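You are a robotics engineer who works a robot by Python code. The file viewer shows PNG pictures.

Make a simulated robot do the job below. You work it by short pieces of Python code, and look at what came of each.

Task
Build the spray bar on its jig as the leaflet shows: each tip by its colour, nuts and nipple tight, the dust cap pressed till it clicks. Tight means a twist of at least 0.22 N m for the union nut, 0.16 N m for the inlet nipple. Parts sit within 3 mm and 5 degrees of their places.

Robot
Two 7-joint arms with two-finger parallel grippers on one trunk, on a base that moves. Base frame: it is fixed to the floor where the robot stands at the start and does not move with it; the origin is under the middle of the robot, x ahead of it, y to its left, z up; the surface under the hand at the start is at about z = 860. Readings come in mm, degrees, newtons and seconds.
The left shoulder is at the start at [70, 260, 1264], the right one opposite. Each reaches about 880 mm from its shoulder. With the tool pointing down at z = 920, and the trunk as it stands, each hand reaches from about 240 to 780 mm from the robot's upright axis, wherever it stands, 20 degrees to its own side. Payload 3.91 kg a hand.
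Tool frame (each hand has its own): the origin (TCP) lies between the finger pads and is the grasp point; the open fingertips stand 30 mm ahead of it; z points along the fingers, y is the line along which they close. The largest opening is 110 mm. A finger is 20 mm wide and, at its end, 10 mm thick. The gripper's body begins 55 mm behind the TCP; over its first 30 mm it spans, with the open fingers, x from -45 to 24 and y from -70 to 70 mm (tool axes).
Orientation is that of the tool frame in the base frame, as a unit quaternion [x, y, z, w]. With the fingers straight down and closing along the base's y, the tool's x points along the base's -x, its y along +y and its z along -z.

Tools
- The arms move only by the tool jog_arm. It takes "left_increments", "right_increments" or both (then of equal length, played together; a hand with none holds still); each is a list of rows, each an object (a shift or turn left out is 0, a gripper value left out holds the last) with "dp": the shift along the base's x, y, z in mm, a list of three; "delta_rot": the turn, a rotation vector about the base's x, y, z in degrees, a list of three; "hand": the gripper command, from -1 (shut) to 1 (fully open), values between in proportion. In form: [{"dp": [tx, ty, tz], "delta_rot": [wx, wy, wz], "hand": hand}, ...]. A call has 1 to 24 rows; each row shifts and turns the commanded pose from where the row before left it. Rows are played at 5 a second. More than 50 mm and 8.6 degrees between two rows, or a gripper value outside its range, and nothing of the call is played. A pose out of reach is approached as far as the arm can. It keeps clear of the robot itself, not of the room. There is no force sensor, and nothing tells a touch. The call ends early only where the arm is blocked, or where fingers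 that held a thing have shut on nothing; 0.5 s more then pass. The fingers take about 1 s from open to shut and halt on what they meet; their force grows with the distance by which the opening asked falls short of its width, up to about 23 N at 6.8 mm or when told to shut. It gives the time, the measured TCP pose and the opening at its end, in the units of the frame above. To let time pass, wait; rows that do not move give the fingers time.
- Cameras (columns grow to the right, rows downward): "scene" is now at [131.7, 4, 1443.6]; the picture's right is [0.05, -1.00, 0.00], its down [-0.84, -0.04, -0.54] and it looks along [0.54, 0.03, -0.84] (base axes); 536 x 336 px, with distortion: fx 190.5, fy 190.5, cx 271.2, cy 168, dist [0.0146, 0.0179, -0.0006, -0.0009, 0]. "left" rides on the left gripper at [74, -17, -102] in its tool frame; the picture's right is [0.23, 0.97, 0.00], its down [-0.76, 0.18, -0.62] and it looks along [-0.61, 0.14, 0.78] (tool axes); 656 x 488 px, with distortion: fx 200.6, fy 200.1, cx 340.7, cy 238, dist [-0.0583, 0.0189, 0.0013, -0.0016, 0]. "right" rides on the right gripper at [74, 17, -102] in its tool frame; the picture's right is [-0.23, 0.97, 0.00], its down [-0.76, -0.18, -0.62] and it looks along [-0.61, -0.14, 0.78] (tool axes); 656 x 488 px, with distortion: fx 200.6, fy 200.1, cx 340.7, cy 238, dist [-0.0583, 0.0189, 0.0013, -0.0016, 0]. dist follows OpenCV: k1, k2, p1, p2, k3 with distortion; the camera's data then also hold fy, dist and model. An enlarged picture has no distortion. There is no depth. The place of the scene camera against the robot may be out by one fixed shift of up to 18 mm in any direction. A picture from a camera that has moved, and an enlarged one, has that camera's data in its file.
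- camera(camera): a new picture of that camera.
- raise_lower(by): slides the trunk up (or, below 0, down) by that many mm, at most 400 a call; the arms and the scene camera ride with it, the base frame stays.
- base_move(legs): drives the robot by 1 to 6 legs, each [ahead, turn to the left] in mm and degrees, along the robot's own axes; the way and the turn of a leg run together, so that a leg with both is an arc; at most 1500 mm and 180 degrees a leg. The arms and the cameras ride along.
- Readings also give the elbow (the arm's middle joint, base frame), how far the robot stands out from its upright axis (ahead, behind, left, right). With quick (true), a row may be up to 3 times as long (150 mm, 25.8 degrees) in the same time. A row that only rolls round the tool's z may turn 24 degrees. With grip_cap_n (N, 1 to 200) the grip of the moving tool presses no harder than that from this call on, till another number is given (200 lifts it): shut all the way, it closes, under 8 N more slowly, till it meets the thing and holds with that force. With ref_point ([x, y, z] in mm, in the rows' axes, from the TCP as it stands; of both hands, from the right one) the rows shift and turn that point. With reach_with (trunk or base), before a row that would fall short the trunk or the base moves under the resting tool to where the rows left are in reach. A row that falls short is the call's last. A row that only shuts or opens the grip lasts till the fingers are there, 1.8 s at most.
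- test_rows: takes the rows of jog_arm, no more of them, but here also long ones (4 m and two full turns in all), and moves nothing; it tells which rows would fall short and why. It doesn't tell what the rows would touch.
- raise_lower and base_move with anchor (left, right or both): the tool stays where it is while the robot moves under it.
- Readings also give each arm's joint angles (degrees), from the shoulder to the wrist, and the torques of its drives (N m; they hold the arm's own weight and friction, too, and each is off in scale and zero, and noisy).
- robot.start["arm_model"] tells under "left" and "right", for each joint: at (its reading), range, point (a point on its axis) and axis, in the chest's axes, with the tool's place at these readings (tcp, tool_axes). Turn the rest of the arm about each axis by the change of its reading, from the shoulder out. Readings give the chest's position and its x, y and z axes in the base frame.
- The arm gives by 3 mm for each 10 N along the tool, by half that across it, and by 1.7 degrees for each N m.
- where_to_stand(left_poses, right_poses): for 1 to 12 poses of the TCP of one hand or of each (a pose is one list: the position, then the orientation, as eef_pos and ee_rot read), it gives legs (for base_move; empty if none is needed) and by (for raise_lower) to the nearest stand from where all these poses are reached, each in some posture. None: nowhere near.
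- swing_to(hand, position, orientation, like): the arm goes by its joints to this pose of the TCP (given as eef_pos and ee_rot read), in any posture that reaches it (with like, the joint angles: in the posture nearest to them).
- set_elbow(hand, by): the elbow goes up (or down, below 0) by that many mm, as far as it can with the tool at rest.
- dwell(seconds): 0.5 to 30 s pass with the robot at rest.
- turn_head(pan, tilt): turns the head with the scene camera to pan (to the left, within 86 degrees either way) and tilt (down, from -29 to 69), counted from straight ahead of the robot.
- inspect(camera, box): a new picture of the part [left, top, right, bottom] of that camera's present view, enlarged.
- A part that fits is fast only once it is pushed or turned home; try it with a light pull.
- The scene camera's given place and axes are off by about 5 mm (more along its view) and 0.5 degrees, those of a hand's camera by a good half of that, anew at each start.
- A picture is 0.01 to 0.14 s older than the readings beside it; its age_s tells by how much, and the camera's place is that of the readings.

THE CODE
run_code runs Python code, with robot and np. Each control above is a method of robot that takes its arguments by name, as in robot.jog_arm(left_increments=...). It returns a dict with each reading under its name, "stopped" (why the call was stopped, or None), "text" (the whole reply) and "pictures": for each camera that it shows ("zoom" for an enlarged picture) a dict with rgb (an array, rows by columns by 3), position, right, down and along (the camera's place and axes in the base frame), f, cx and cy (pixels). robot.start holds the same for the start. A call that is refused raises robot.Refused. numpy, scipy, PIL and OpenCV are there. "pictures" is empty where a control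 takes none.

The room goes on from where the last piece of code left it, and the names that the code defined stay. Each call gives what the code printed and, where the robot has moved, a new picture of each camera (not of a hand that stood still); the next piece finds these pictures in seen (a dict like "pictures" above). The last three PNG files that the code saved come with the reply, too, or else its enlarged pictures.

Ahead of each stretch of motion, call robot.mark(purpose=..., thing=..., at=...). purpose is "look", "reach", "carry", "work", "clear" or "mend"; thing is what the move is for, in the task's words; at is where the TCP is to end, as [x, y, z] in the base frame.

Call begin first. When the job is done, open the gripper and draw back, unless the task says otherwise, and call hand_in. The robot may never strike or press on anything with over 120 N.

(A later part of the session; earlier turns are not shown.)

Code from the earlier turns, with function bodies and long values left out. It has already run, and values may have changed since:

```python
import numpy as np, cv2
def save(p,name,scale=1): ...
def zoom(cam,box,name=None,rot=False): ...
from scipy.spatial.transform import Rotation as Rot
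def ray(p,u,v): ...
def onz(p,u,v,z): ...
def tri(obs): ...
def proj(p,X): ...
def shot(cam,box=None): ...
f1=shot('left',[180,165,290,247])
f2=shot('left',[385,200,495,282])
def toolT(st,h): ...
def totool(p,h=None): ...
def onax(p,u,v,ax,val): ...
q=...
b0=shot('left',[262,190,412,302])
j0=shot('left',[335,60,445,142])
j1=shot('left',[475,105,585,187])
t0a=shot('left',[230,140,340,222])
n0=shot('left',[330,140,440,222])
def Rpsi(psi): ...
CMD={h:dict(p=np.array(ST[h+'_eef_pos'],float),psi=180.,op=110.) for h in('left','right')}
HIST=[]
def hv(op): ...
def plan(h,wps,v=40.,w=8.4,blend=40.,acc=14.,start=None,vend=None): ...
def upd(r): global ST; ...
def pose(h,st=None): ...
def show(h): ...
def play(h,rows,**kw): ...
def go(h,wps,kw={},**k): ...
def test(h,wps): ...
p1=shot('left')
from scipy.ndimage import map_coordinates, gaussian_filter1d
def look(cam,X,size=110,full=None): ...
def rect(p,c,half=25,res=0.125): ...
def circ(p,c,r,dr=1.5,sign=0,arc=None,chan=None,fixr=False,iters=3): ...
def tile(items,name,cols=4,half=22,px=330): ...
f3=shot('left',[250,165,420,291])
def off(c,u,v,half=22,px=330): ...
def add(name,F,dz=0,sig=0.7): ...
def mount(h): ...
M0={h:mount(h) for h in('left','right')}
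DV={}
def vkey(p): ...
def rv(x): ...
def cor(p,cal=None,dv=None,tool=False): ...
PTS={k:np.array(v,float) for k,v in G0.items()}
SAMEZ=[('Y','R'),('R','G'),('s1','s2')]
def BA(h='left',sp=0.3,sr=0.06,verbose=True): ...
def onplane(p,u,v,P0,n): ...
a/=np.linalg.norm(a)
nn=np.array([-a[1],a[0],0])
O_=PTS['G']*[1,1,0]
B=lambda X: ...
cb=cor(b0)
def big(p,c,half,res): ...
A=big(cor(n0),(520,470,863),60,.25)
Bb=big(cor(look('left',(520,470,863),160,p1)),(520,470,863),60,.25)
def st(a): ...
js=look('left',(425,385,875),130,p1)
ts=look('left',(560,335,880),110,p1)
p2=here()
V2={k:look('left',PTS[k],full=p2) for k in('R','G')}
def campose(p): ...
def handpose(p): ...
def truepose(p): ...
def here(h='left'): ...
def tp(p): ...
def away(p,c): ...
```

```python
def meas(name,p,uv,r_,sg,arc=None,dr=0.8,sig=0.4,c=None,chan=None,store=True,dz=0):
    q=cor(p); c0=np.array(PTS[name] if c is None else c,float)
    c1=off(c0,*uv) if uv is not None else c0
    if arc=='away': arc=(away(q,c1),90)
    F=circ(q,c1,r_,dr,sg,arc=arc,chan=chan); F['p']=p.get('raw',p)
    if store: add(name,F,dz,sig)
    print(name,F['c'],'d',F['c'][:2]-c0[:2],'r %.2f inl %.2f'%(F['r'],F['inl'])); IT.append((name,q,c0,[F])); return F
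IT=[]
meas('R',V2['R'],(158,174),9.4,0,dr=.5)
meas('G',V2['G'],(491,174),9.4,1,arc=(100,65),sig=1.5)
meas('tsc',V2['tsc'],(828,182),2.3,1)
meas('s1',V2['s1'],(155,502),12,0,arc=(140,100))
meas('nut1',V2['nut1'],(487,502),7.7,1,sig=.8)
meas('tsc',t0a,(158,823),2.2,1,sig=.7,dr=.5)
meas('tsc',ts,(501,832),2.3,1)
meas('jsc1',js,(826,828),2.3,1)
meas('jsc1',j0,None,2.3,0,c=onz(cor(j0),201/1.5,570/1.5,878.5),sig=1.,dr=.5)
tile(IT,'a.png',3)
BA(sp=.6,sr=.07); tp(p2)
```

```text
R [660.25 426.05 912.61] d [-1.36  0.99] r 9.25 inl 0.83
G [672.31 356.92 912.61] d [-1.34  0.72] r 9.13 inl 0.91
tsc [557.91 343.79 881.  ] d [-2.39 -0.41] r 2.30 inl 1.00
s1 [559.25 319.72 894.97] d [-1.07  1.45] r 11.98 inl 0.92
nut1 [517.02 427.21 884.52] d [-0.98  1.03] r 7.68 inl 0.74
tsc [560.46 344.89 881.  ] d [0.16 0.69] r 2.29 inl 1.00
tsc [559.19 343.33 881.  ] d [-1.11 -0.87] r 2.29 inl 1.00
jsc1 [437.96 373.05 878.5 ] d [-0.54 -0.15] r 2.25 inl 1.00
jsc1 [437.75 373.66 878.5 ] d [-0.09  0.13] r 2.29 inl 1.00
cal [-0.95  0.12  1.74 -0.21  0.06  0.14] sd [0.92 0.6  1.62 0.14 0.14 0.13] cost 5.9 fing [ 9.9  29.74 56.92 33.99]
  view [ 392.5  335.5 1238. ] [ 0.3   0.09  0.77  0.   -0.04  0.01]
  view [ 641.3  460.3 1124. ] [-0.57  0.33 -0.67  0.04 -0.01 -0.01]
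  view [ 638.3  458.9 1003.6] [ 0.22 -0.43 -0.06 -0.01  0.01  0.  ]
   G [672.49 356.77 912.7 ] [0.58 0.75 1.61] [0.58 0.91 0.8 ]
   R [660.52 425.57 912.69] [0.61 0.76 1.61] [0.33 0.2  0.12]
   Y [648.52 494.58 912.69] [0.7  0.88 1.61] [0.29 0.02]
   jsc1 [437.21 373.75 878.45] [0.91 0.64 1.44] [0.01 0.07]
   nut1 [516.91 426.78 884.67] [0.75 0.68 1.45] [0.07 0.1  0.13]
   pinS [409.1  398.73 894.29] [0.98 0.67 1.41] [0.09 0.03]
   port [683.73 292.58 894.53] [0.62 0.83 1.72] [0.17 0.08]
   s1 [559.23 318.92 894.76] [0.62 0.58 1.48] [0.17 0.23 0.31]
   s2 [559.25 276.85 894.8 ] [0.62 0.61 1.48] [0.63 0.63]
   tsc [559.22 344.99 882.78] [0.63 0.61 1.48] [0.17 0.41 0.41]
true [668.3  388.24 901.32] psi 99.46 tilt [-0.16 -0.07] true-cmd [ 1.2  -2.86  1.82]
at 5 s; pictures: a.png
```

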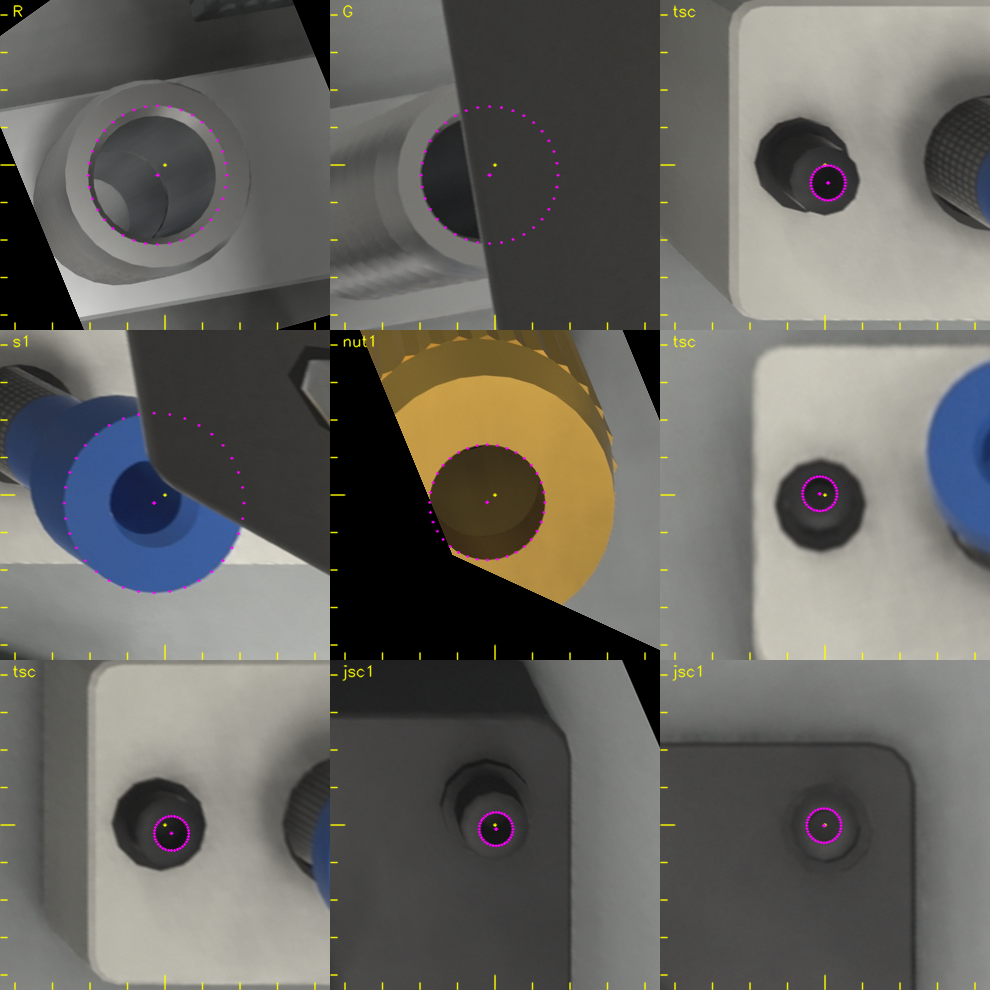

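```python
r=play('left',[{'dp':[-1.6,2.8,0],'delta_rot':[0,0,0.4],'hand':hv(50)},{'hand':-1},{}]); show('left')
p3=here(); R3=look('left',PTS['R'],full=p3)
robot.mark(purpose='carry',thing='spray bar',at=[409,542,911])
r=go('left',[(None,None,940,None,None),(650,400,975,None,None)],v=25,acc=8,blend=20)
p4=here(); R4=shot('left',R3['box'])
q=cor(R3,tool=True);print(q['position'])
save(np.hstack([R3['rgb'],R4['rgb']]),'a.png')
```

```text
left t=6.1 pos [667.6 392.  901.7] psi 99.98 tilt [-0.07 -0.09] open 35.9 | cmd [665.5 393.9 899.5] 100.00 
   q [88.5, 21.1, -126.8, 37.5, -64.0, 27.9, 33.3] tq [26.7, 1.4, 2.79, -5.1, 0.26, -0.69, 0.0] elbow [432.0, 373.0, 1235.4] chest [0.4, -0.1, 1263.1]
hand [667.05 391.73 901.89] psi 99.98 tilt [-0.03 -0.08] cam-cmd [ 0.99 -2.43  2.59] reading-cmd [ 2.1 -1.9  2.2]
STOPPED: stopped in row 6 (left hand): the held thing left the tool; the commanded pose is now the measured one
t: 7.6
left_eef_pos: [651.7, 397.8, 973.4]
left_ee_rot: [0.642, 0.766, 0.0, 0.0]
left_opening: 0.0
left_joint angles: [97.5, 27.8, -121.9, 51.3, -71.3, 22.7, 35.4]
left_joint torques: [24.65, 0.44, 4.63, -4.23, 0.06, -0.25, -0.08]
left_elbow: [418.2, 412.2, 1292.3]
right_eef_pos: [313.3, -43.1, 1189.4]
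right_ee_rot: [0.0, 1.0, 0.0, 0.0]
right_opening: 110.0
right_joint angles: [118.1, 6.1, -74.7, 130.7, -83.7, 32.6, -139.7]
right_joint torques: [17.29, 1.76, 4.65, -3.38, 0.08, 0.04, 0.0]
right_elbow: [401.6, -269.7, 1450.4]
left joints allow a turn about the tool's z of: [220.0, -140.0]
trunk travel left (down, up): [-774.0, 166.0]
robot x, y, heading: [-0.8, -0.9, -0.1]
stands out: [711.0, 284.0, 494.0, 350.0]
chest position: [-0.8, 0.4, 1263.2]
chest axes: [[1.0, 0.0, 0.0004], [0.0, 1.0, 0.0002], [-0.0004, -0.0002, 1.0]]
head pan, tilt: [2.7, 57.1]
stopped in row 6 (left hand): the held thing left the tool; the commanded pose is now the measured one
Traceback (most recent call last):
  File "code22", line 5, in <module>
    r=go('left',[(None,None,940,None,None),(650,400,975,None,None)],v=25,acc=8,blend=20)
  File "code13", line 65, in go
    rows,e=plan(h,wps,**k); r=play(h,rows,**kw); show(h); return r
                              ~~~~^^^^^^^^^^^^^
  File "code13", line 62, in play
    if r.get('stopped'): raise RuntimeError('stopped')
                         ^^^^^^^^^^^^^^^^^^^^^^^^^^^^^
RuntimeError: stopped
at 8 s; pictures: scene, left, 069_zoom.png
```

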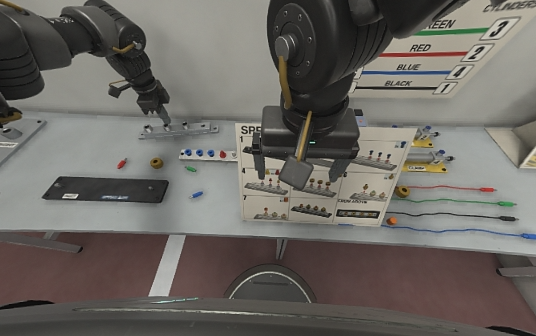

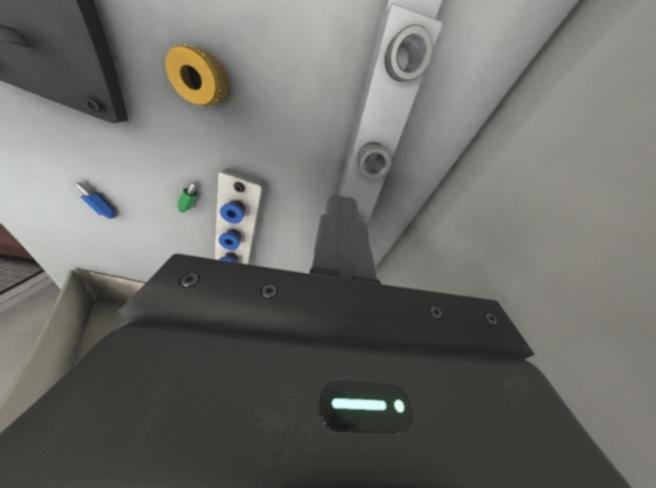

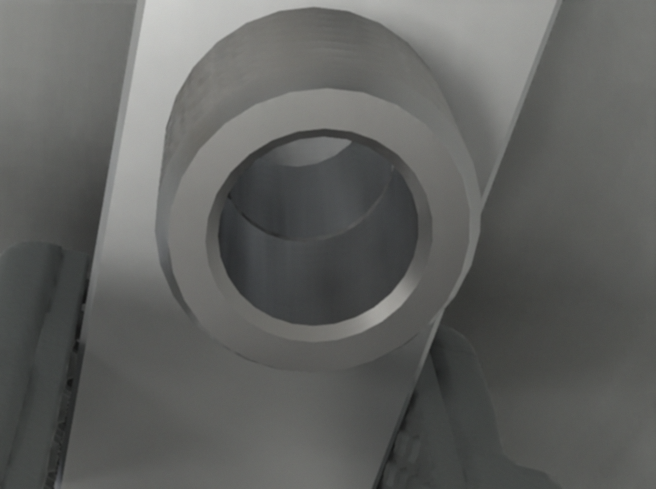

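```python
print(HIST[-2]['text'])
def resync(h):
    t,psi,_=pose(h); CMD[h]['p']=t.copy(); CMD[h]['psi']=psi+360*round((CMD[h]['psi']-psi)/360)
resync('left')
p4=here()
V4={k:look('left',PTS[k],full=p4) for k in('Y','R','nut1','s1','s2','tsc','jsc1')}
tile([(k,cor(V4[k]),PTS[k],[]) for k in V4]+[('R gripped',cor(R3),PTS['R'],[])],'a.png',3)
f4=shot('left',[285,185,395,267]);save(f4,'b.png',1.5)
save(p3,'c.png',1.5)
```

```text
t: 6.1
left_eef_pos: [667.6, 392.0, 901.7]
left_ee_rot: [0.643, 0.766, -0.001, 0.0]
left_opening: 35.9
left_joint angles: [88.5, 21.1, -126.8, 37.5, -64.0, 27.9, 33.3]
left_joint torques: [26.7, 1.4, 2.79, -5.1, 0.26, -0.69, 0.0]
left_elbow: [432.0, 373.0, 1235.4]
right_eef_pos: [313.6, -42.8, 1189.3]
right_ee_rot: [0.0, 1.0, 0.0, 0.0]
right_opening: 110.0
right_joint angles: [118.1, 6.1, -74.7, 130.7, -83.7, 32.6, -139.7]
right_joint torques: [16.86, 2.02, 4.87, -3.48, 0.1, 0.07, -0.06]
right_elbow: [401.6, -269.7, 1450.4]
left joints allow a turn about the tool's z of: [220.0, -160.0]
trunk travel left (down, up): [-774.0, 166.0]
robot x, y, heading: [-0.8, -0.9, -0.1]
stands out: [726.0, 284.0, 489.0, 349.0]
chest position: [0.4, -0.1, 1263.1]
chest axes: [[1.0, 0.0, 0.0001], [0.0, 1.0, -0.0001], [-0.0001, 0.0001, 1.0]]
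head pan, tilt: [2.7, 57.1]
hand [651.58 397.06 974.07] psi 100.06 tilt [ 0.02 -0.09] cam-cmd [-0.25 -1.48  1.34] reading-cmd [0. 0. 0.]
at 8 s; pictures: a.png, b.png, c.png
```

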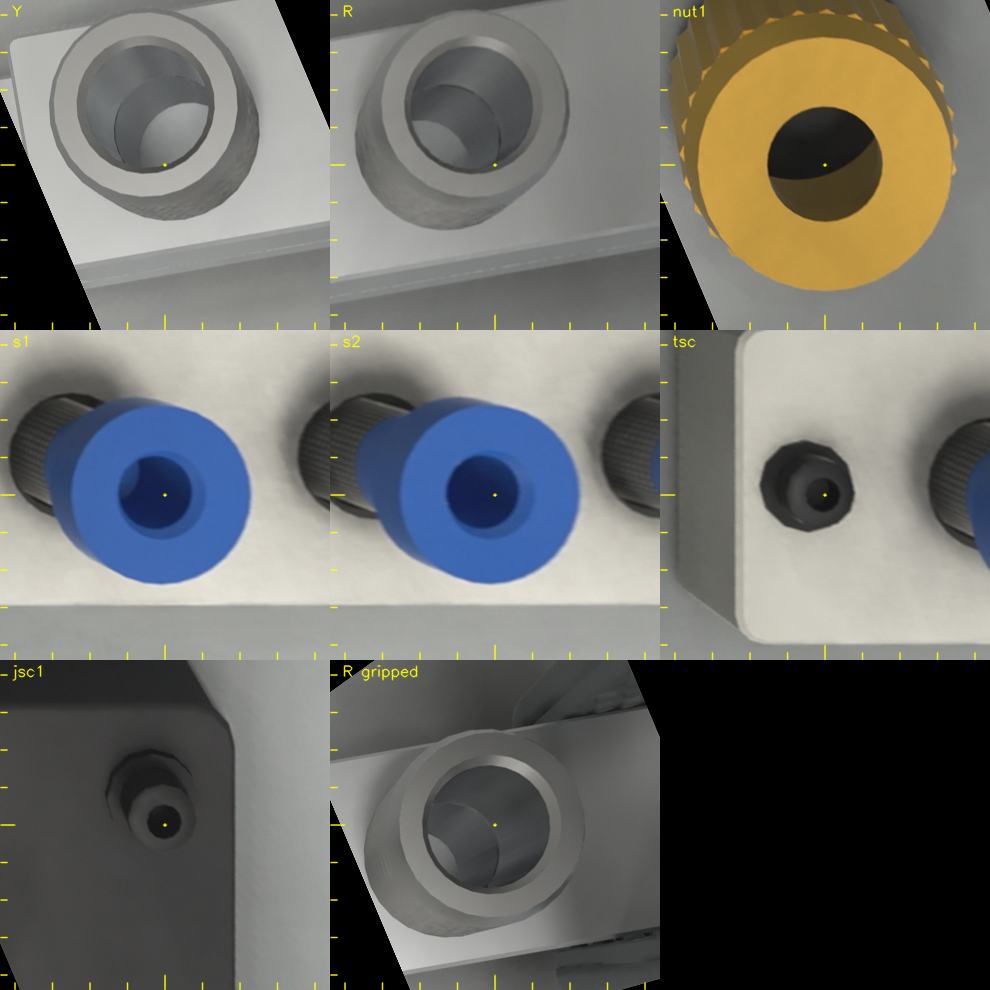

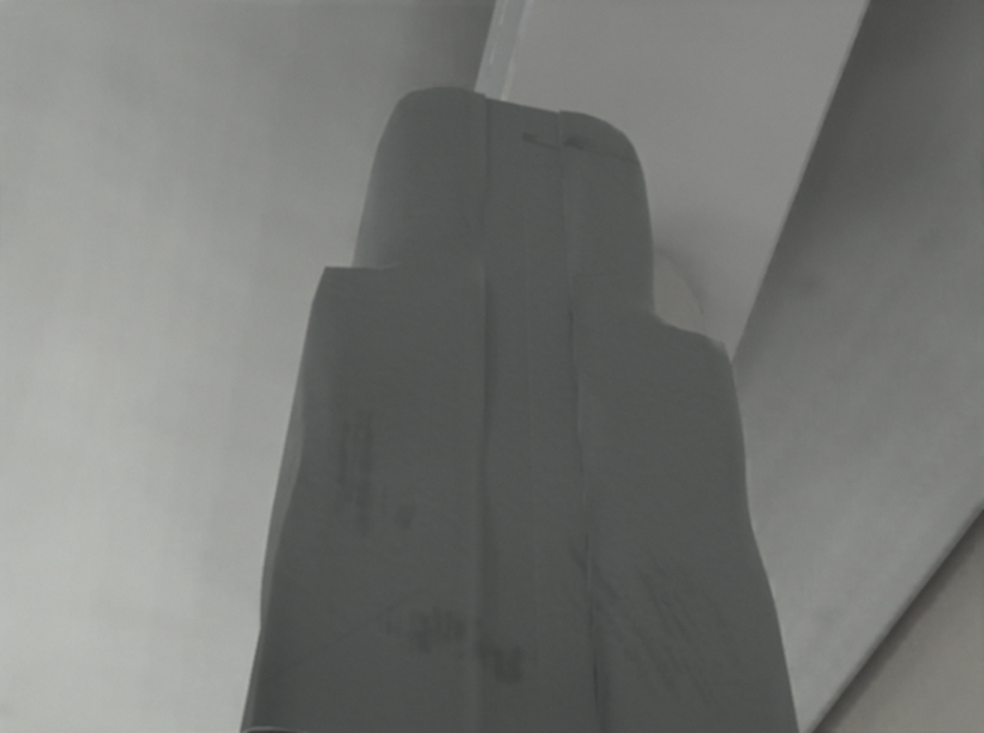

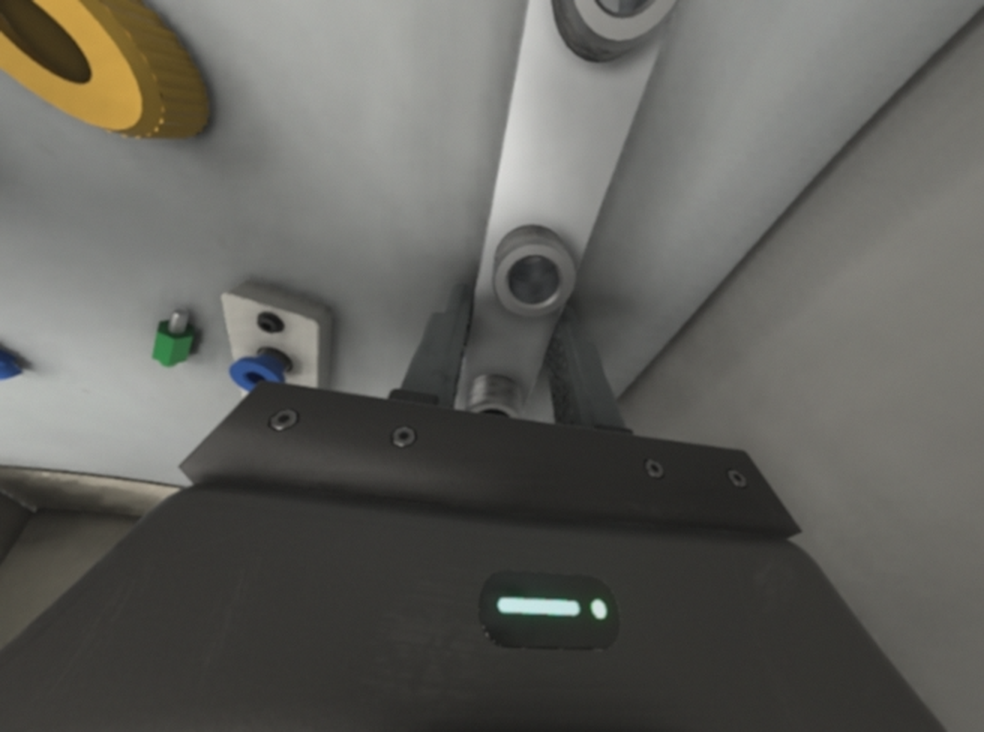

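```python
IT=[]
for k,r_,sg,arc in[('nut1',7.7,1,None),('s1',12,1,'away'),('s2',12,1,'away'),('tsc',2.3,1,None),('jsc1',2.3,1,None)]: meas(k,V4[k],None,r_,sg,arc=arc,dr=1.)
PTS['Yb']=PTS['Y'].copy();PTS['Rb']=PTS['R'].copy()
meas('Yb',V4['Y'],(144,103),9.4,0,dr=.5);meas('Rb',V4['R'],(473,104),9.3,0,dr=.5)
SAMEZ+=[('Yb','Y'),('Rb','R')]
BA(sp=.6,sr=.07); tp(p4)
def T(p): return cor(p,tool=True)
for nm,p,pts,s in[('110 L pad back',f1,[(688,139),(545,295),(190,720)],1.5),('110 L pad face',f1,[(722,170),(480,470),(275,730)],1.5),('110 R face',f2,[(288,145),(450,440),(620,730)],1.5),('110 R back',f2,[(313,123),(460,360),(695,730)],1.5),('closed L back',f4,[(485,97),(485,300),(487,600)],1.5),('closed R back',f4,[(561,112),(573,320),(588,690)],1.5),('closed outer L',f4,[(380,140),(355,265),(323,268)],1.5),('closed outer R',f4,[(640,165),(655,312),(724,347)],1.5),('110 outer L',f1,[(570,165),(470,278),(360,282)],1.5),('110 outer R',f2,[(390,165),(475,310),(570,352)],1.5),('65 outer',f3,[(160,150),(125,226),(67,228),(878,285),(915,376),(969,398)],1.5),('65 back',f3,[(237,124),(822,246)],1.5),('grip L back',R3,[(65,249),(50,320),(22,485)],1),('grip L face',R3,[(87,253),(72,340),(53,485)],1)]:
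    print(nm,[onax(T(p),u/s,v/s,0,10)[1:] for u,v in pts])
```

```text
nut1 [517.   426.79 884.67] d [0.1  0.01] r 7.66 inl 1.00
s1 [559.23 319.39 894.76] d [-0.    0.47] r 11.90 inl 1.00
s2 [559.31 277.49 894.8 ] d [0.06 0.64] r 11.90 inl 1.00
tsc [559.23 345.29 882.78] d [0.01 0.31] r 2.26 inl 1.00
jsc1 [437.63 373.86 878.45] d [0.42 0.11] r 2.27 inl 1.00
Yb [656.57 497.16 912.69] d [8.05 2.58] r 9.20 inl 0.98
Rb [668.52 428.43 912.69] d [8.   2.85] r 9.22 inl 0.88
cal [-0.87  0.12  1.64 -0.2   0.05  0.14] sd [0.9  0.59 1.59 0.14 0.13 0.13] cost 6.7 fing [ 9.91 29.75 56.97 34.02]
  view [ 392.5  335.5 1238. ] [ 0.24  0.1   0.6   0.01 -0.03  0.02]
  view [ 641.3  460.3 1124. ] [-0.65  0.31 -0.86  0.05 -0.02  0.  ]
  view [ 638.3  458.9 1003.6] [ 0.14 -0.47 -0.27 -0.    0.01  0.01]
  view [ 621.6  466.5 1076.5] [ 0.2   0.04  0.46 -0.01  0.01 -0.03]
   G [672.38 356.81 912.62] [0.5  0.73 1.57] [0.62 0.92 0.78]
   R [660.4  425.61 912.61] [0.53 0.74 1.57] [0.37 0.18 0.11]
   Rb [668.87 428.37 912.61] [0.55 0.75 1.57] [0.]
   Y [648.38 494.61 912.61] [0.63 0.86 1.57] [0.31 0.02]
   Yb [656.9  497.38 912.61] [0.64 0.88 1.58] [0.]
   jsc1 [437.1  373.71 878.37] [0.87 0.62 1.39] [0.23 0.15 0.19]
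   nut1 [516.77 426.78 884.55] [0.7  0.66 1.4 ] [0.04 0.06 0.11 0.1 ]
   pinS [408.97 398.69 894.19] [0.94 0.65 1.36] [0.03 0.01]
   port [683.65 292.59 894.42] [0.55 0.81 1.68] [0.18 0.09]
   s1 [559.12 318.91 894.66] [0.56 0.56 1.44] [0.18 0.3  0.24 0.38]
   s2 [559.16 276.84 894.69] [0.56 0.58 1.44] [0.61 0.72 0.09]
   tsc [559.12 344.99 882.69] [0.56 0.58 1.44] [0.23 0.47 0.38 0.27]
true [651.78 397.1  974.52] psi 100.04 tilt [ 0.01 -0.09] true-cmd [ 0.08 -0.7   1.12]
110 L pad back [array([-60.44,  29.42]), array([-61.  ,   2.65]), array([-60.58, -40.02])]
110 L pad face [array([-56.65,  25.4 ]), array([-57. , -17.3]), array([-57.  , -39.82])]
110 R face [array([56.65, 24.66]), array([ 55.86, -13.45]), array([ 56.09, -38.13])]
110 R back [array([60.78, 29.78]), array([60.91, -3.42]), array([ 61.44, -37.19])]
closed L back [array([-3.02, 29.58]), array([-2.97, -0.22]), array([ -2.81, -29.81])]
closed R back [array([ 3.26, 29.73]), array([ 3.09, -0.61]), array([  2.56, -35.4 ])]
closed outer L [array([-11.05,  18.95]), array([-11.87,   1.02]), array([-13.95,  -0.1 ])]
closed outer R [array([ 9.43, 23.44]), array([9.05, 2.38]), array([13.73, -0.38])]
110 outer L [array([-66.25,  21.24]), array([-65.8 ,   2.96]), array([-71.23,  -0.05])]
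110 outer R [array([66.32, 24.84]), array([65.31,  3.88]), array([71.82,  0.51])]
65 outer [array([-44.03,  19.36]), array([-43.3 ,   2.06]), array([-48.23,  -0.35]), array([43.39, 22.14]), array([42.63,  2.55]), array([48.38,  0.16])]
65 back [array([-37.45,  29.73]), array([37.58, 29.65])]
grip L back [array([-22.24,  29.49]), array([-21.98,  11.99]), array([-20.95, -17.69])]
grip L face [array([-19.61,  29.64]), array([-19.25,   8.72]), array([-18.31, -16.9 ])]
at 8 s; pictures: none, as the robot has not moved
```

```python
def enh(a,lo=40,hi=130): return np.clip((a.astype(float)-lo)*255/(hi-lo),0,255).astype(np.uint8)
def side(p,x=10,yh=35,z0=-30,z1=45,res=0.1):
    q=T(p); ys=np.arange(-yh,yh,res); zs=np.arange(z0,z1,res)
    Z,Y=np.meshgrid(zs,ys,indexing='ij')
    uv=proj(q,np.stack([np.full(Z.size,x),Y.ravel(),Z.ravel()],1)).reshape(*Z.shape,2).astype(np.float32)
    a=cv2.remap(np.ascontiguousarray(q['rgb']),uv[...,0],uv[...,1],cv2.INTER_CUBIC)
    return a
save(enh(side(R3)),'a.png'); save(enh(side(f3,yh=50)),'b.png'); save(enh(side(p3,yh=45,z0=-60,res=.15)),'c.png')
for h in HIST: print(h['t'],h['left_opening'],h['left_joint torques'],h['right_joint torques'])
```

```text
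3.1 65.2 [25.55, -0.31, 3.15, -5.7, 0.14, -0.25, -0.11] [16.57, 2.32, 4.68, -3.54, 0.09, 0.06, -0.04]
5.0 65.2 [26.3, 1.9, 3.23, -4.77, 0.18, -0.35, -0.06] [16.43, 2.14, 4.87, -3.29, 0.16, 0.03, -0.03]
6.1 35.9 [26.7, 1.4, 2.79, -5.1, 0.26, -0.69, 0.0] [16.86, 2.02, 4.87, -3.48, 0.1, 0.07, -0.06]
7.6 0.0 [24.65, 0.44, 4.63, -4.23, 0.06, -0.25, -0.08] [17.29, 1.76, 4.65, -3.38, 0.08, 0.04, 0.0]
at 8 s; pictures: a.png, b.png, c.png
```

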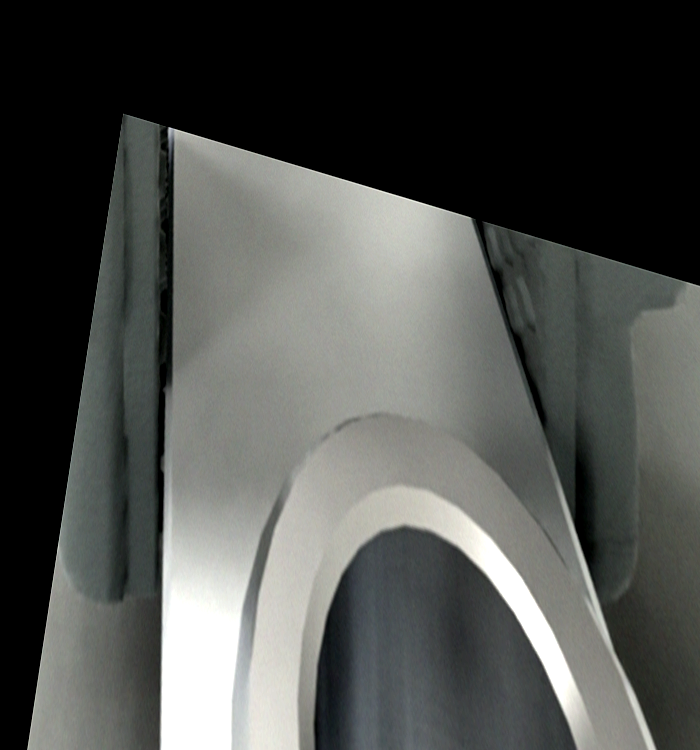

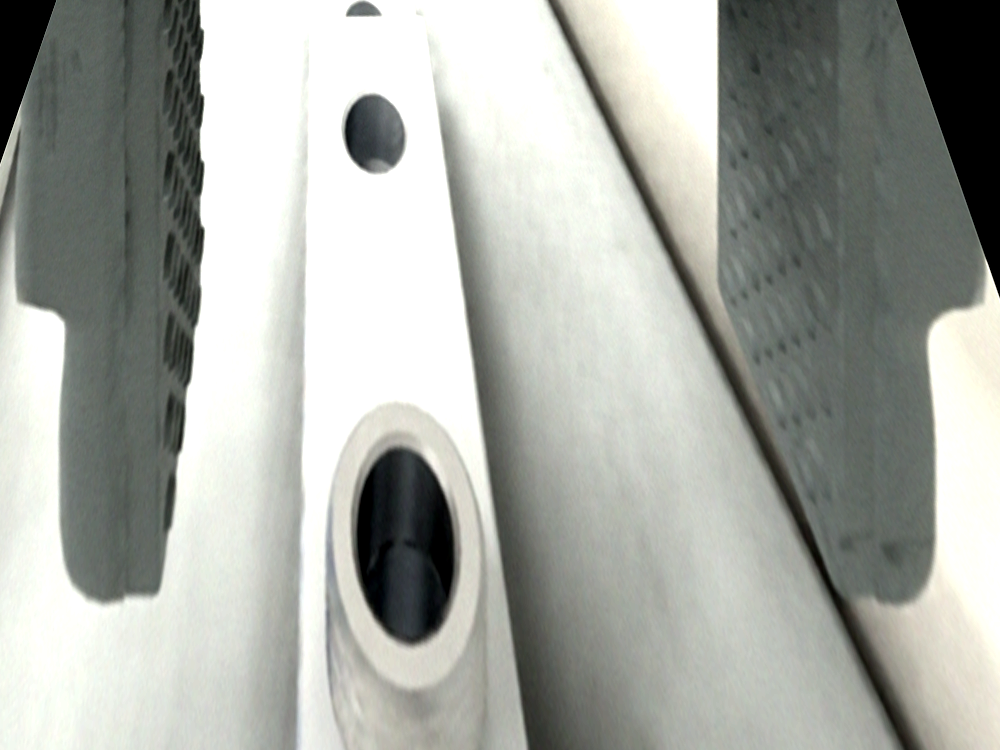

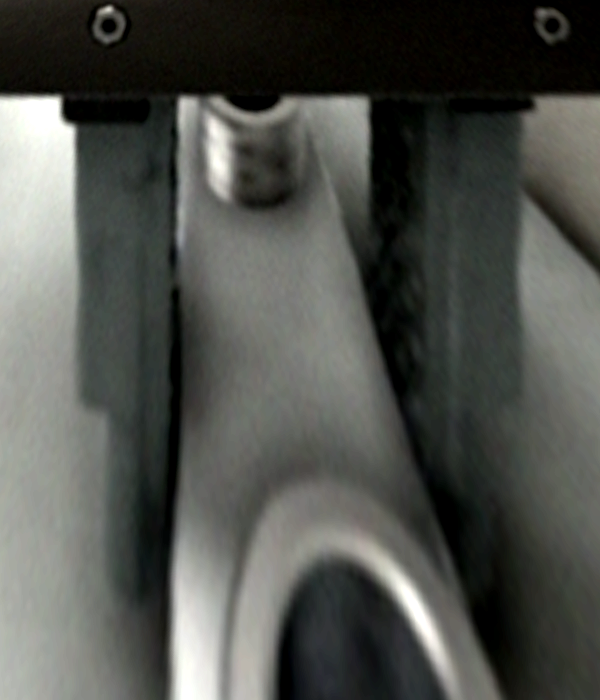

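```python
robot.mark(purpose='mend',thing='spray bar',at=[674.8,393.9,897])
rows,e=plan('left',[(674.3,394.5,955,99.9,None),(674.3,394.5,896,99.9,None)],v=16,acc=6,blend=15)
rows[0]['hand']=hv(60)
print(len(rows))
r=play('left',rows); show('left')
p5=here()
def loc(p,names,newp=None,verbose=False):
    """measure known landmarks in this view"""
    global IT
    for k in names:
        r_,sg,arc=FEAT[k]
        z=look(p['cam'],PTS[k],full=p); meas(k,z,None,r_,sg,arc=arc,dr=min(2.,r_*.7))
FEAT={'nut1':(7.7,1,None),'s1':(12,1,'away'),'s2':(12,1,'away'),'s3':(12,1,'away'),'tsc':(2.3,1,None),'jsc1':(2.3,1,None),'Rb':(9.3,0,None)}
IT=[]; z=look('left',PTS['Rb'],full=p5); F=meas('Rb',z,None,9.3,0,dr=1.5,store=False); tile(IT,'a.png')
t,R=truepose(p5); print('R in tool',R.T@(F['c']-t))
```

```text
8
left t=9.7 pos [673.7 392.8 896. ] psi 100.07 tilt [-0.16 -0.01] open 60.2 | cmd [674.3 394.5 896. ] 99.90 
   q [86.3, 17.4, -130.2, 28.8, -63.7, 33.4, 30.6] tq [26.65, 1.81, 2.44, -5.15, 0.15, -0.37, -0.09] elbow [437.6, 352.6, 1218.2] chest [0.2, 0.1, 1264.3]
hand [673.99 393.49 896.56] psi 100.08 tilt [-0.12 -0.11] cam-cmd [-0.03 -0.32  1.11] reading-cmd [-0.6 -1.7  0. ]
Rb [668.18 428.6  912.61] d [-0.69  0.23] r 8.27 inl 0.66
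R in tool [ 35.56   0.39 -16.11]
at 10 s; pictures: scene, left, a.png
```

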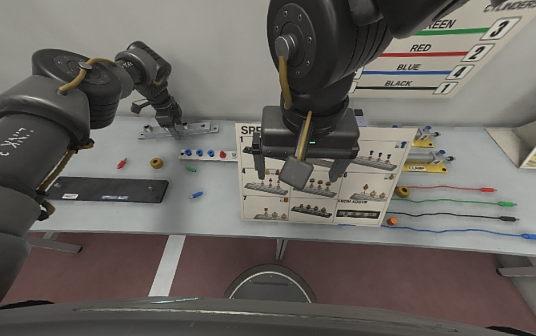

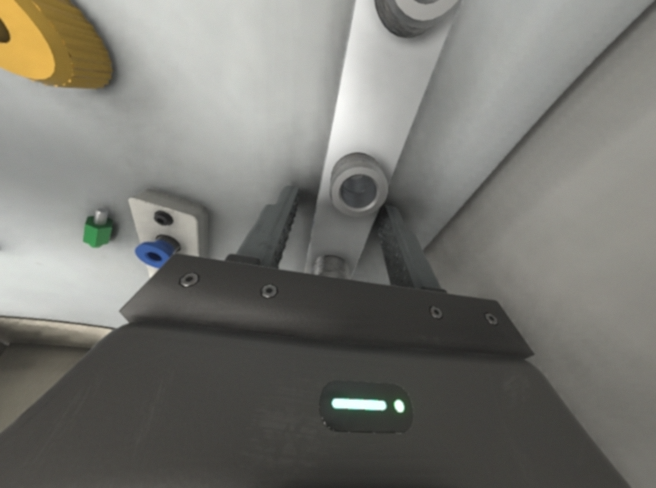

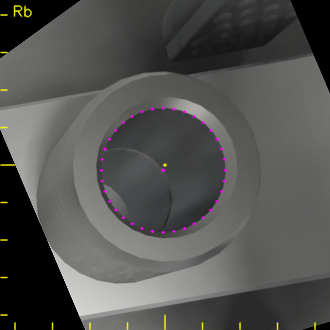

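```python
r=play('left',[{'hand':-1},{'hand':-1},{'hand':-1}],grip_cap_n=200); show('left')
box=z['box']
Ra=shot('left',box)
r=play('left',[{'dp':[0,0,d],'hand':-1} for d in (1.5,2.5,3,3)]); show('left')
Rb=shot('left',box)
def intool(p,c,r_,sg,dr=.6,arc=None,lab='',chan=None):
    """circle in the tool frame (x, -y, -z so that z is up)"""
    q=T(p); Fm=np.array([1,-1,-1.])
    for k in('position','right','down','along'): q[k]=q[k]*Fm
    c=np.array(c,float)
    if arc=='away': arc=(away(q,c),90)
    F=circ(q,c,r_,dr,sg,arc=arc,chan=chan); IT.append((lab,q,c,[F])); print(lab,F['c'],'r %.2f inl %.2f'%(F['r'],F['inl'])); return F
IT=[]
intool(Ra,(35.3,-.6,16),9.3,0,lab='closed');intool(Rb,(35.3,-.6,16),9.3,0,lab='lifted'); tile(IT,'a.png',px=450)
```

```text
left t=10.8 pos [675.1 394.2 896.3] psi 99.98 tilt [0. 0.] open 36.1 | cmd [674.3 394.5 896. ] 99.90 
   q [86.5, 17.8, -129.6, 29.4, -63.8, 32.7, 30.5] tq [24.98, 1.84, 1.66, -4.87, -0.54, 0.01, -0.07] elbow [436.7, 356.3, 1222.7] chest [0.5, -0.0, 1264.3]
left t=12.8 pos [673.3 391.9 905.8] psi 99.98 tilt [ 0.01 -0.16] open 36.1 | cmd [674.3 394.5 906. ] 99.90 
   q [87.9, 18.6, -128.2, 31.4, -65.3, 31.3, 30.4] tq [31.7, 1.93, 2.85, -6.49, 0.07, -0.19, -0.12] elbow [435.7, 357.2, 1230.8] chest [0.9, 1.2, 1264.2]
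closed [35.27  0.4  16.  ] r 9.30 inl 0.89
lifted [35.27  0.42 16.  ] r 9.30 inl 0.91
at 13 s; pictures: scene, left, a.png
```

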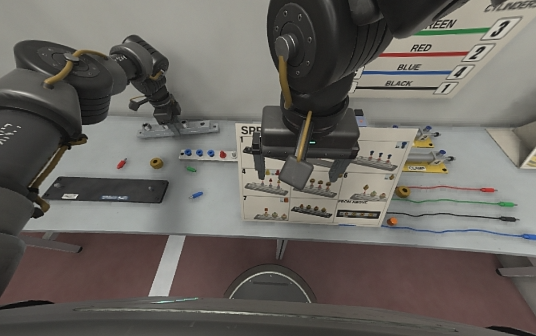

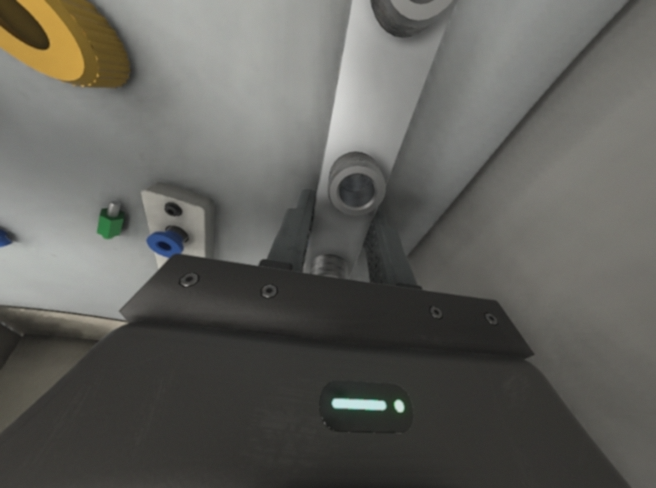

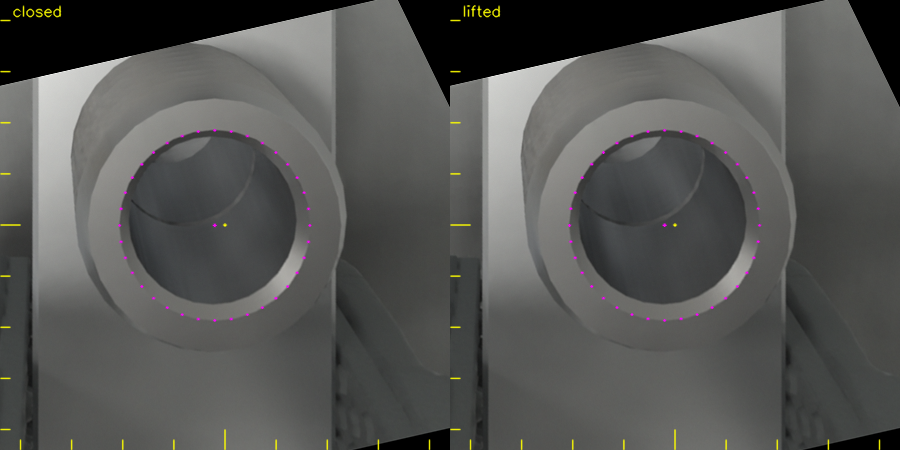

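```python
robot.mark(purpose='carry',thing='spray bar',at=[409,542,906])
r=go('left',[(666,394,950,None,None),(590,430,960,70,None)],v=12,w=4,acc=2.5,blend=25)
Rc=shot('left',box); IT=[]; intool(Rc,(35.3,.4,16),9.3,0,lab='carried',dr=1.); tile(IT,'a.png',px=450)
```

```text
left t=16.2 pos [591.2 430.3 961.3] psi 69.96 tilt [-0.31 -0.36] open 36.1 | cmd [590. 430. 960.] 70.00 
   q [100.7, 40.6, -122.7, 73.5, -67.4, 15.2, 13.4] tq [26.9, -1.16, 7.5, -4.13, 0.14, -0.24, -0.05] elbow [372.3, 485.6, 1304.5] chest [0.8, 1.4, 1264.7]
carried [35.33  0.46 16.  ] r 9.30 inl 0.93
at 16 s; pictures: scene, left, a.png
```

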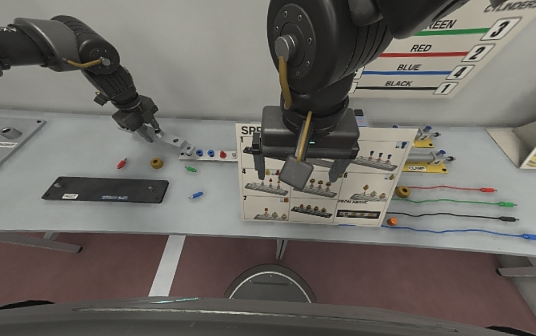

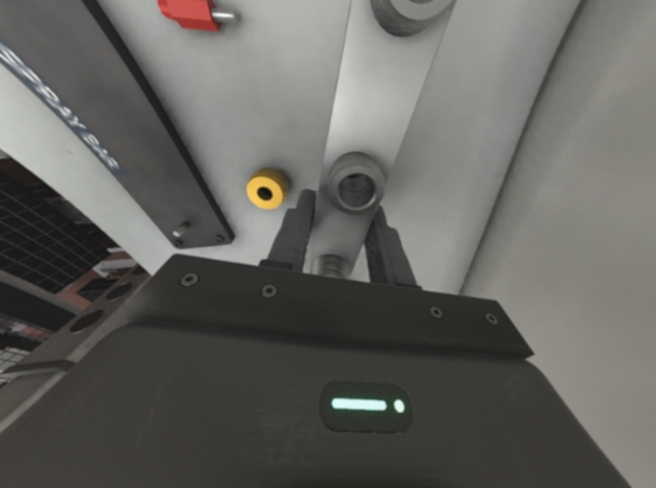

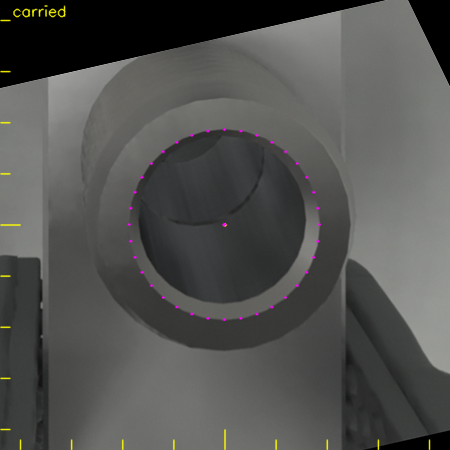

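```python
p6=here()
cj0=cor(j0);cj1=cor(j1)
PTS['jsc2']=onz(cj0,291/1.5,199/1.5,878.4);PTS['jsc3']=onz(cj1,487/1.5,587/1.5,878.4);PTS['jsc4']=onz(cj1,721/1.5,309/1.5,878.4);PTS['pinB']=onz(cj1,561/1.5,450/1.5,894.2)
for k in('jsc1','jsc2','jsc3','jsc4','pinB','pinS'): print(k,PTS[k])
V6={k:look('left',PTS[k],full=p6) for k in('nut1','pinS')}
V6['lab']=look('left',(375,500,874),full=p6)
r=go('left',[(480,505,962,-8,None)],v=14,w=6.5,acc=4)
p7=here()
Rc=shot('left',box); IT=[]; intool(Rc,(35.3,.4,16),9.3,0,lab='carried',dr=1.)
```

```text
hand [590.55 429.1  961.36] psi 69.96 tilt [-0.35 -0.38] cam-cmd [-0.1  -2.11  1.41] reading-cmd [1.2 0.3 1.3]
jsc1 [437.1  373.71 878.37]
jsc2 [380.9  373.46 878.4 ]
jsc3 [436.06 709.76 878.4 ]
jsc4 [380.18 709.66 878.4 ]
pinB [408.33 685.27 894.2 ]
pinS [408.97 398.69 894.19]
left t=19.9 pos [480.2 505.8 963.1] psi -7.91 tilt [-0.22  0.13] open 36.1 | cmd [480. 505. 962.] -8.00 
   q [107.2, 61.2, -124.9, 95.0, -69.9, 6.4, -65.3] tq [20.29, -3.99, 9.21, -2.9, 0.17, -0.25, -0.04] elbow [272.6, 580.2, 1306.7] chest [0.6, 1.7, 1263.9]
hand [479.89 505.74 963.22] psi -7.77 tilt [-0.25  0.15] cam-cmd [-0.41  0.68  1.35] reading-cmd [0.2 0.8 1.1]
carried [35.37  0.48 16.  ] r 9.30 inl 0.93
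at 20 s; pictures: scene, left, 095_zoom.png, 096_zoom.png, 099_zoom.png
```

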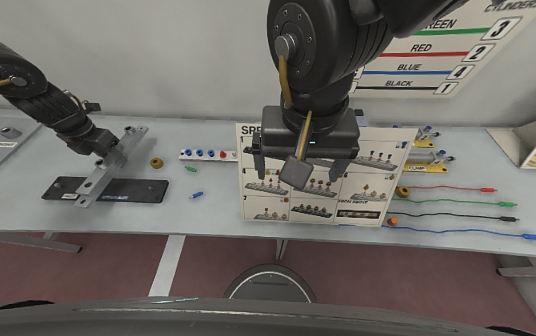

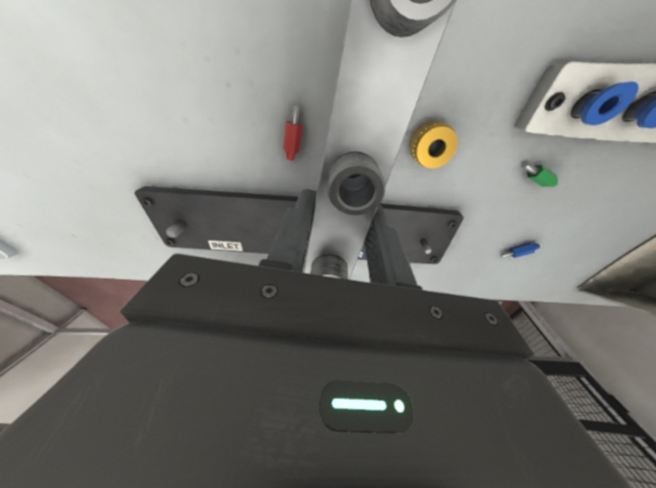

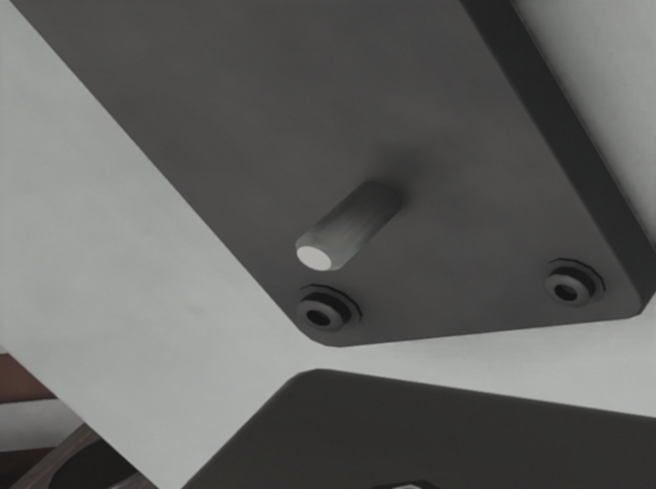

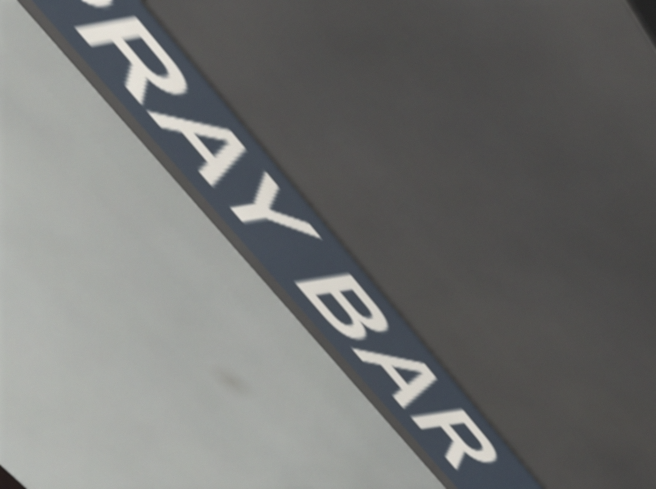

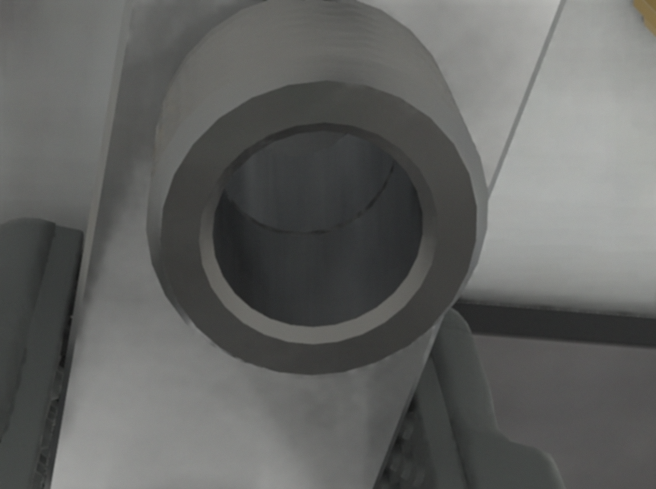

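```python
FEAT.update({'pinS':(2.95,-1,None),'pinB':(4.4,0,None),'jsc2':(2.3,1,None),'jsc3':(2.3,1,None),'jsc4':(2.3,1,None)})
def search(q,c,r_,sg,arc=None,rad=4.,chan=None):
    """coarse centre search by ring-gradient correlation"""
    res=0.2; half=r_+rad+2; a=rect(q,c,half,res).astype(np.float32); a=a.mean(2) if chan is None else a@np.array(chan,np.float32)
    a=cv2.GaussianBlur(a,(0,0),1.0); gy,gx=np.gradient(a); m=np.hypot(gx,gy); s=1/(m+1.5); gx*=s;gy*=s
    n=a.shape[0];c0=(n-1)/2;k=int(rad/res); I,J=np.meshgrid(np.arange(-k,k+1),np.arange(-k,k+1),indexing='ij'); sc=np.zeros(I.shape)
    for t in np.radians(np.arange(0,360,6.) if arc is None else np.arange(arc[0]-arc[1],arc[0]+arc[1],4.)):
        di,dj=-np.cos(t),-np.sin(t); P=[c0+I+di*r_/res,c0+J+dj*r_/res]
        g=map_coordinates(gy,P,order=1)*di+map_coordinates(gx,P,order=1)*dj; sc+=np.abs(g) if sg==0 else sg*g
    i=np.unravel_index(sc.argmax(),sc.shape); return np.array([c[0]-I[i]*res,c[1]-J[i]*res,c[2]])
def auto(k,z,rad=4.,sig=0.4,store=True,c=None,feat=None,chan=None):
    r_,sg,arc=feat or FEAT[k]; q=cor(z); c0=np.array(PTS[k] if c is None else c,float)
    if arc=='away': arc=(away(q,c0),90)
    c1=search(q,c0,r_,sg,arc,rad,chan); F=circ(q,c1,r_,.45,sg,arc=arc,chan=chan); F['p']=z
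    if store: add(k,F,0,sig)
    print(k,F['c'],'d',F['c'][:2]-c0[:2],'r %.2f inl %.2f'%(F['r'],F['inl'])); IT.append((k,q,c0,[F])); return F
def loc(p,names,**kw):
    return {k:auto(k,look(p['cam'],PTS[k],full=p),**kw) for k in names}
IT=[]
auto('nut1',V6['nut1'])
for k in('pinS','jsc1','jsc2'): auto(k,V6['pinS'])
auto('jsc2',j0,rad=1,sig=1.,feat=(2.3,0,None))
for k in('pinB','jsc3','jsc4'): auto(k,j1,rad=1,sig=.7)
L7=loc(p7,['nut1','pinS','pinB','jsc1','jsc2','jsc3','jsc4','tsc','s1'])
tile(IT,'a.png',5,half=14,px=200)
V7=dict(inlet=look('left',(378,640,874),full=p7),red=shot('left',[240,90,350,172]))
tile([('j0',cor(j0),(375,495,874),[]),('v6',cor(V6['lab']),(375,495,874),[]),('j1',cor(j1),(378,640,874),[]),('v7',cor(V7['inlet']),(378,640,874),[])],'b.png',2,half=35,px=490)
# bar in the hand
bh=shot('left',[290,0,470,134]);bh2=shot('left',[265,150,445,284])
def TT(p):
    q=T(p); Fm=np.array([1,-1,-1.])
    for k in('position','right','down','along'): q[k]=q[k]*Fm
    return q
tile([('near',TT(bh),(80,0,-2),[]),('far',TT(bh2),(-10,0,-2),[])],'c.png',2,half=45,px=500)
```

```text
nut1 [516.17 426.78 884.55] d [-0.61 -0.  ] r 7.74 inl 1.00
pinS [406.9  398.15 894.19] d [-2.07 -0.54] r 2.89 inl 1.00
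jsc1 [435.58 373.08 878.37] d [-1.51 -0.64] r 2.27 inl 1.00
jsc2 [378.96 372.97 878.4 ] d [-1.94 -0.5 ] r 2.25 inl 1.00
jsc2 [381.06 373.64 878.4 ] d [0.15 0.17] r 2.29 inl 1.00
pinB [408.35 685.04 894.2 ] d [ 0.02 -0.23] r 4.30 inl 0.81
jsc3 [436.49 710.04 878.4 ] d [0.43 0.29] r 2.23 inl 1.00
jsc4 [380.39 709.65 878.4 ] d [ 0.21 -0.01] r 2.24 inl 1.00
nut1 [518.02 426.05 884.55] d [ 1.24 -0.73] r 7.74 inl 1.00
pinS [409.07 397.37 894.19] d [ 0.1  -1.32] r 2.88 inl 1.00
pinB [409.16 685.85 894.2 ] d [0.83 0.58] r 4.27 inl 0.90
jsc1 [437.56 372.46 878.37] d [ 0.46 -1.25] r 2.27 inl 1.00
jsc2 [380.98 372.29 878.4 ] d [ 0.07 -1.17] r 2.25 inl 1.00
jsc3 [437.64 710.51 878.4 ] d [1.58 0.76] r 2.26 inl 1.00
jsc4 [381.11 710.66 878.4 ] d [0.93 1.  ] r 2.25 inl 1.00
tsc [560.59 343.89 882.69] d [ 1.47 -1.1 ] r 2.29 inl 1.00
s1 [560.66 317.62 894.66] d [ 1.54 -1.29] r 12.04 inl 0.79
at 20 s; pictures: a.png, b.png, c.png
```

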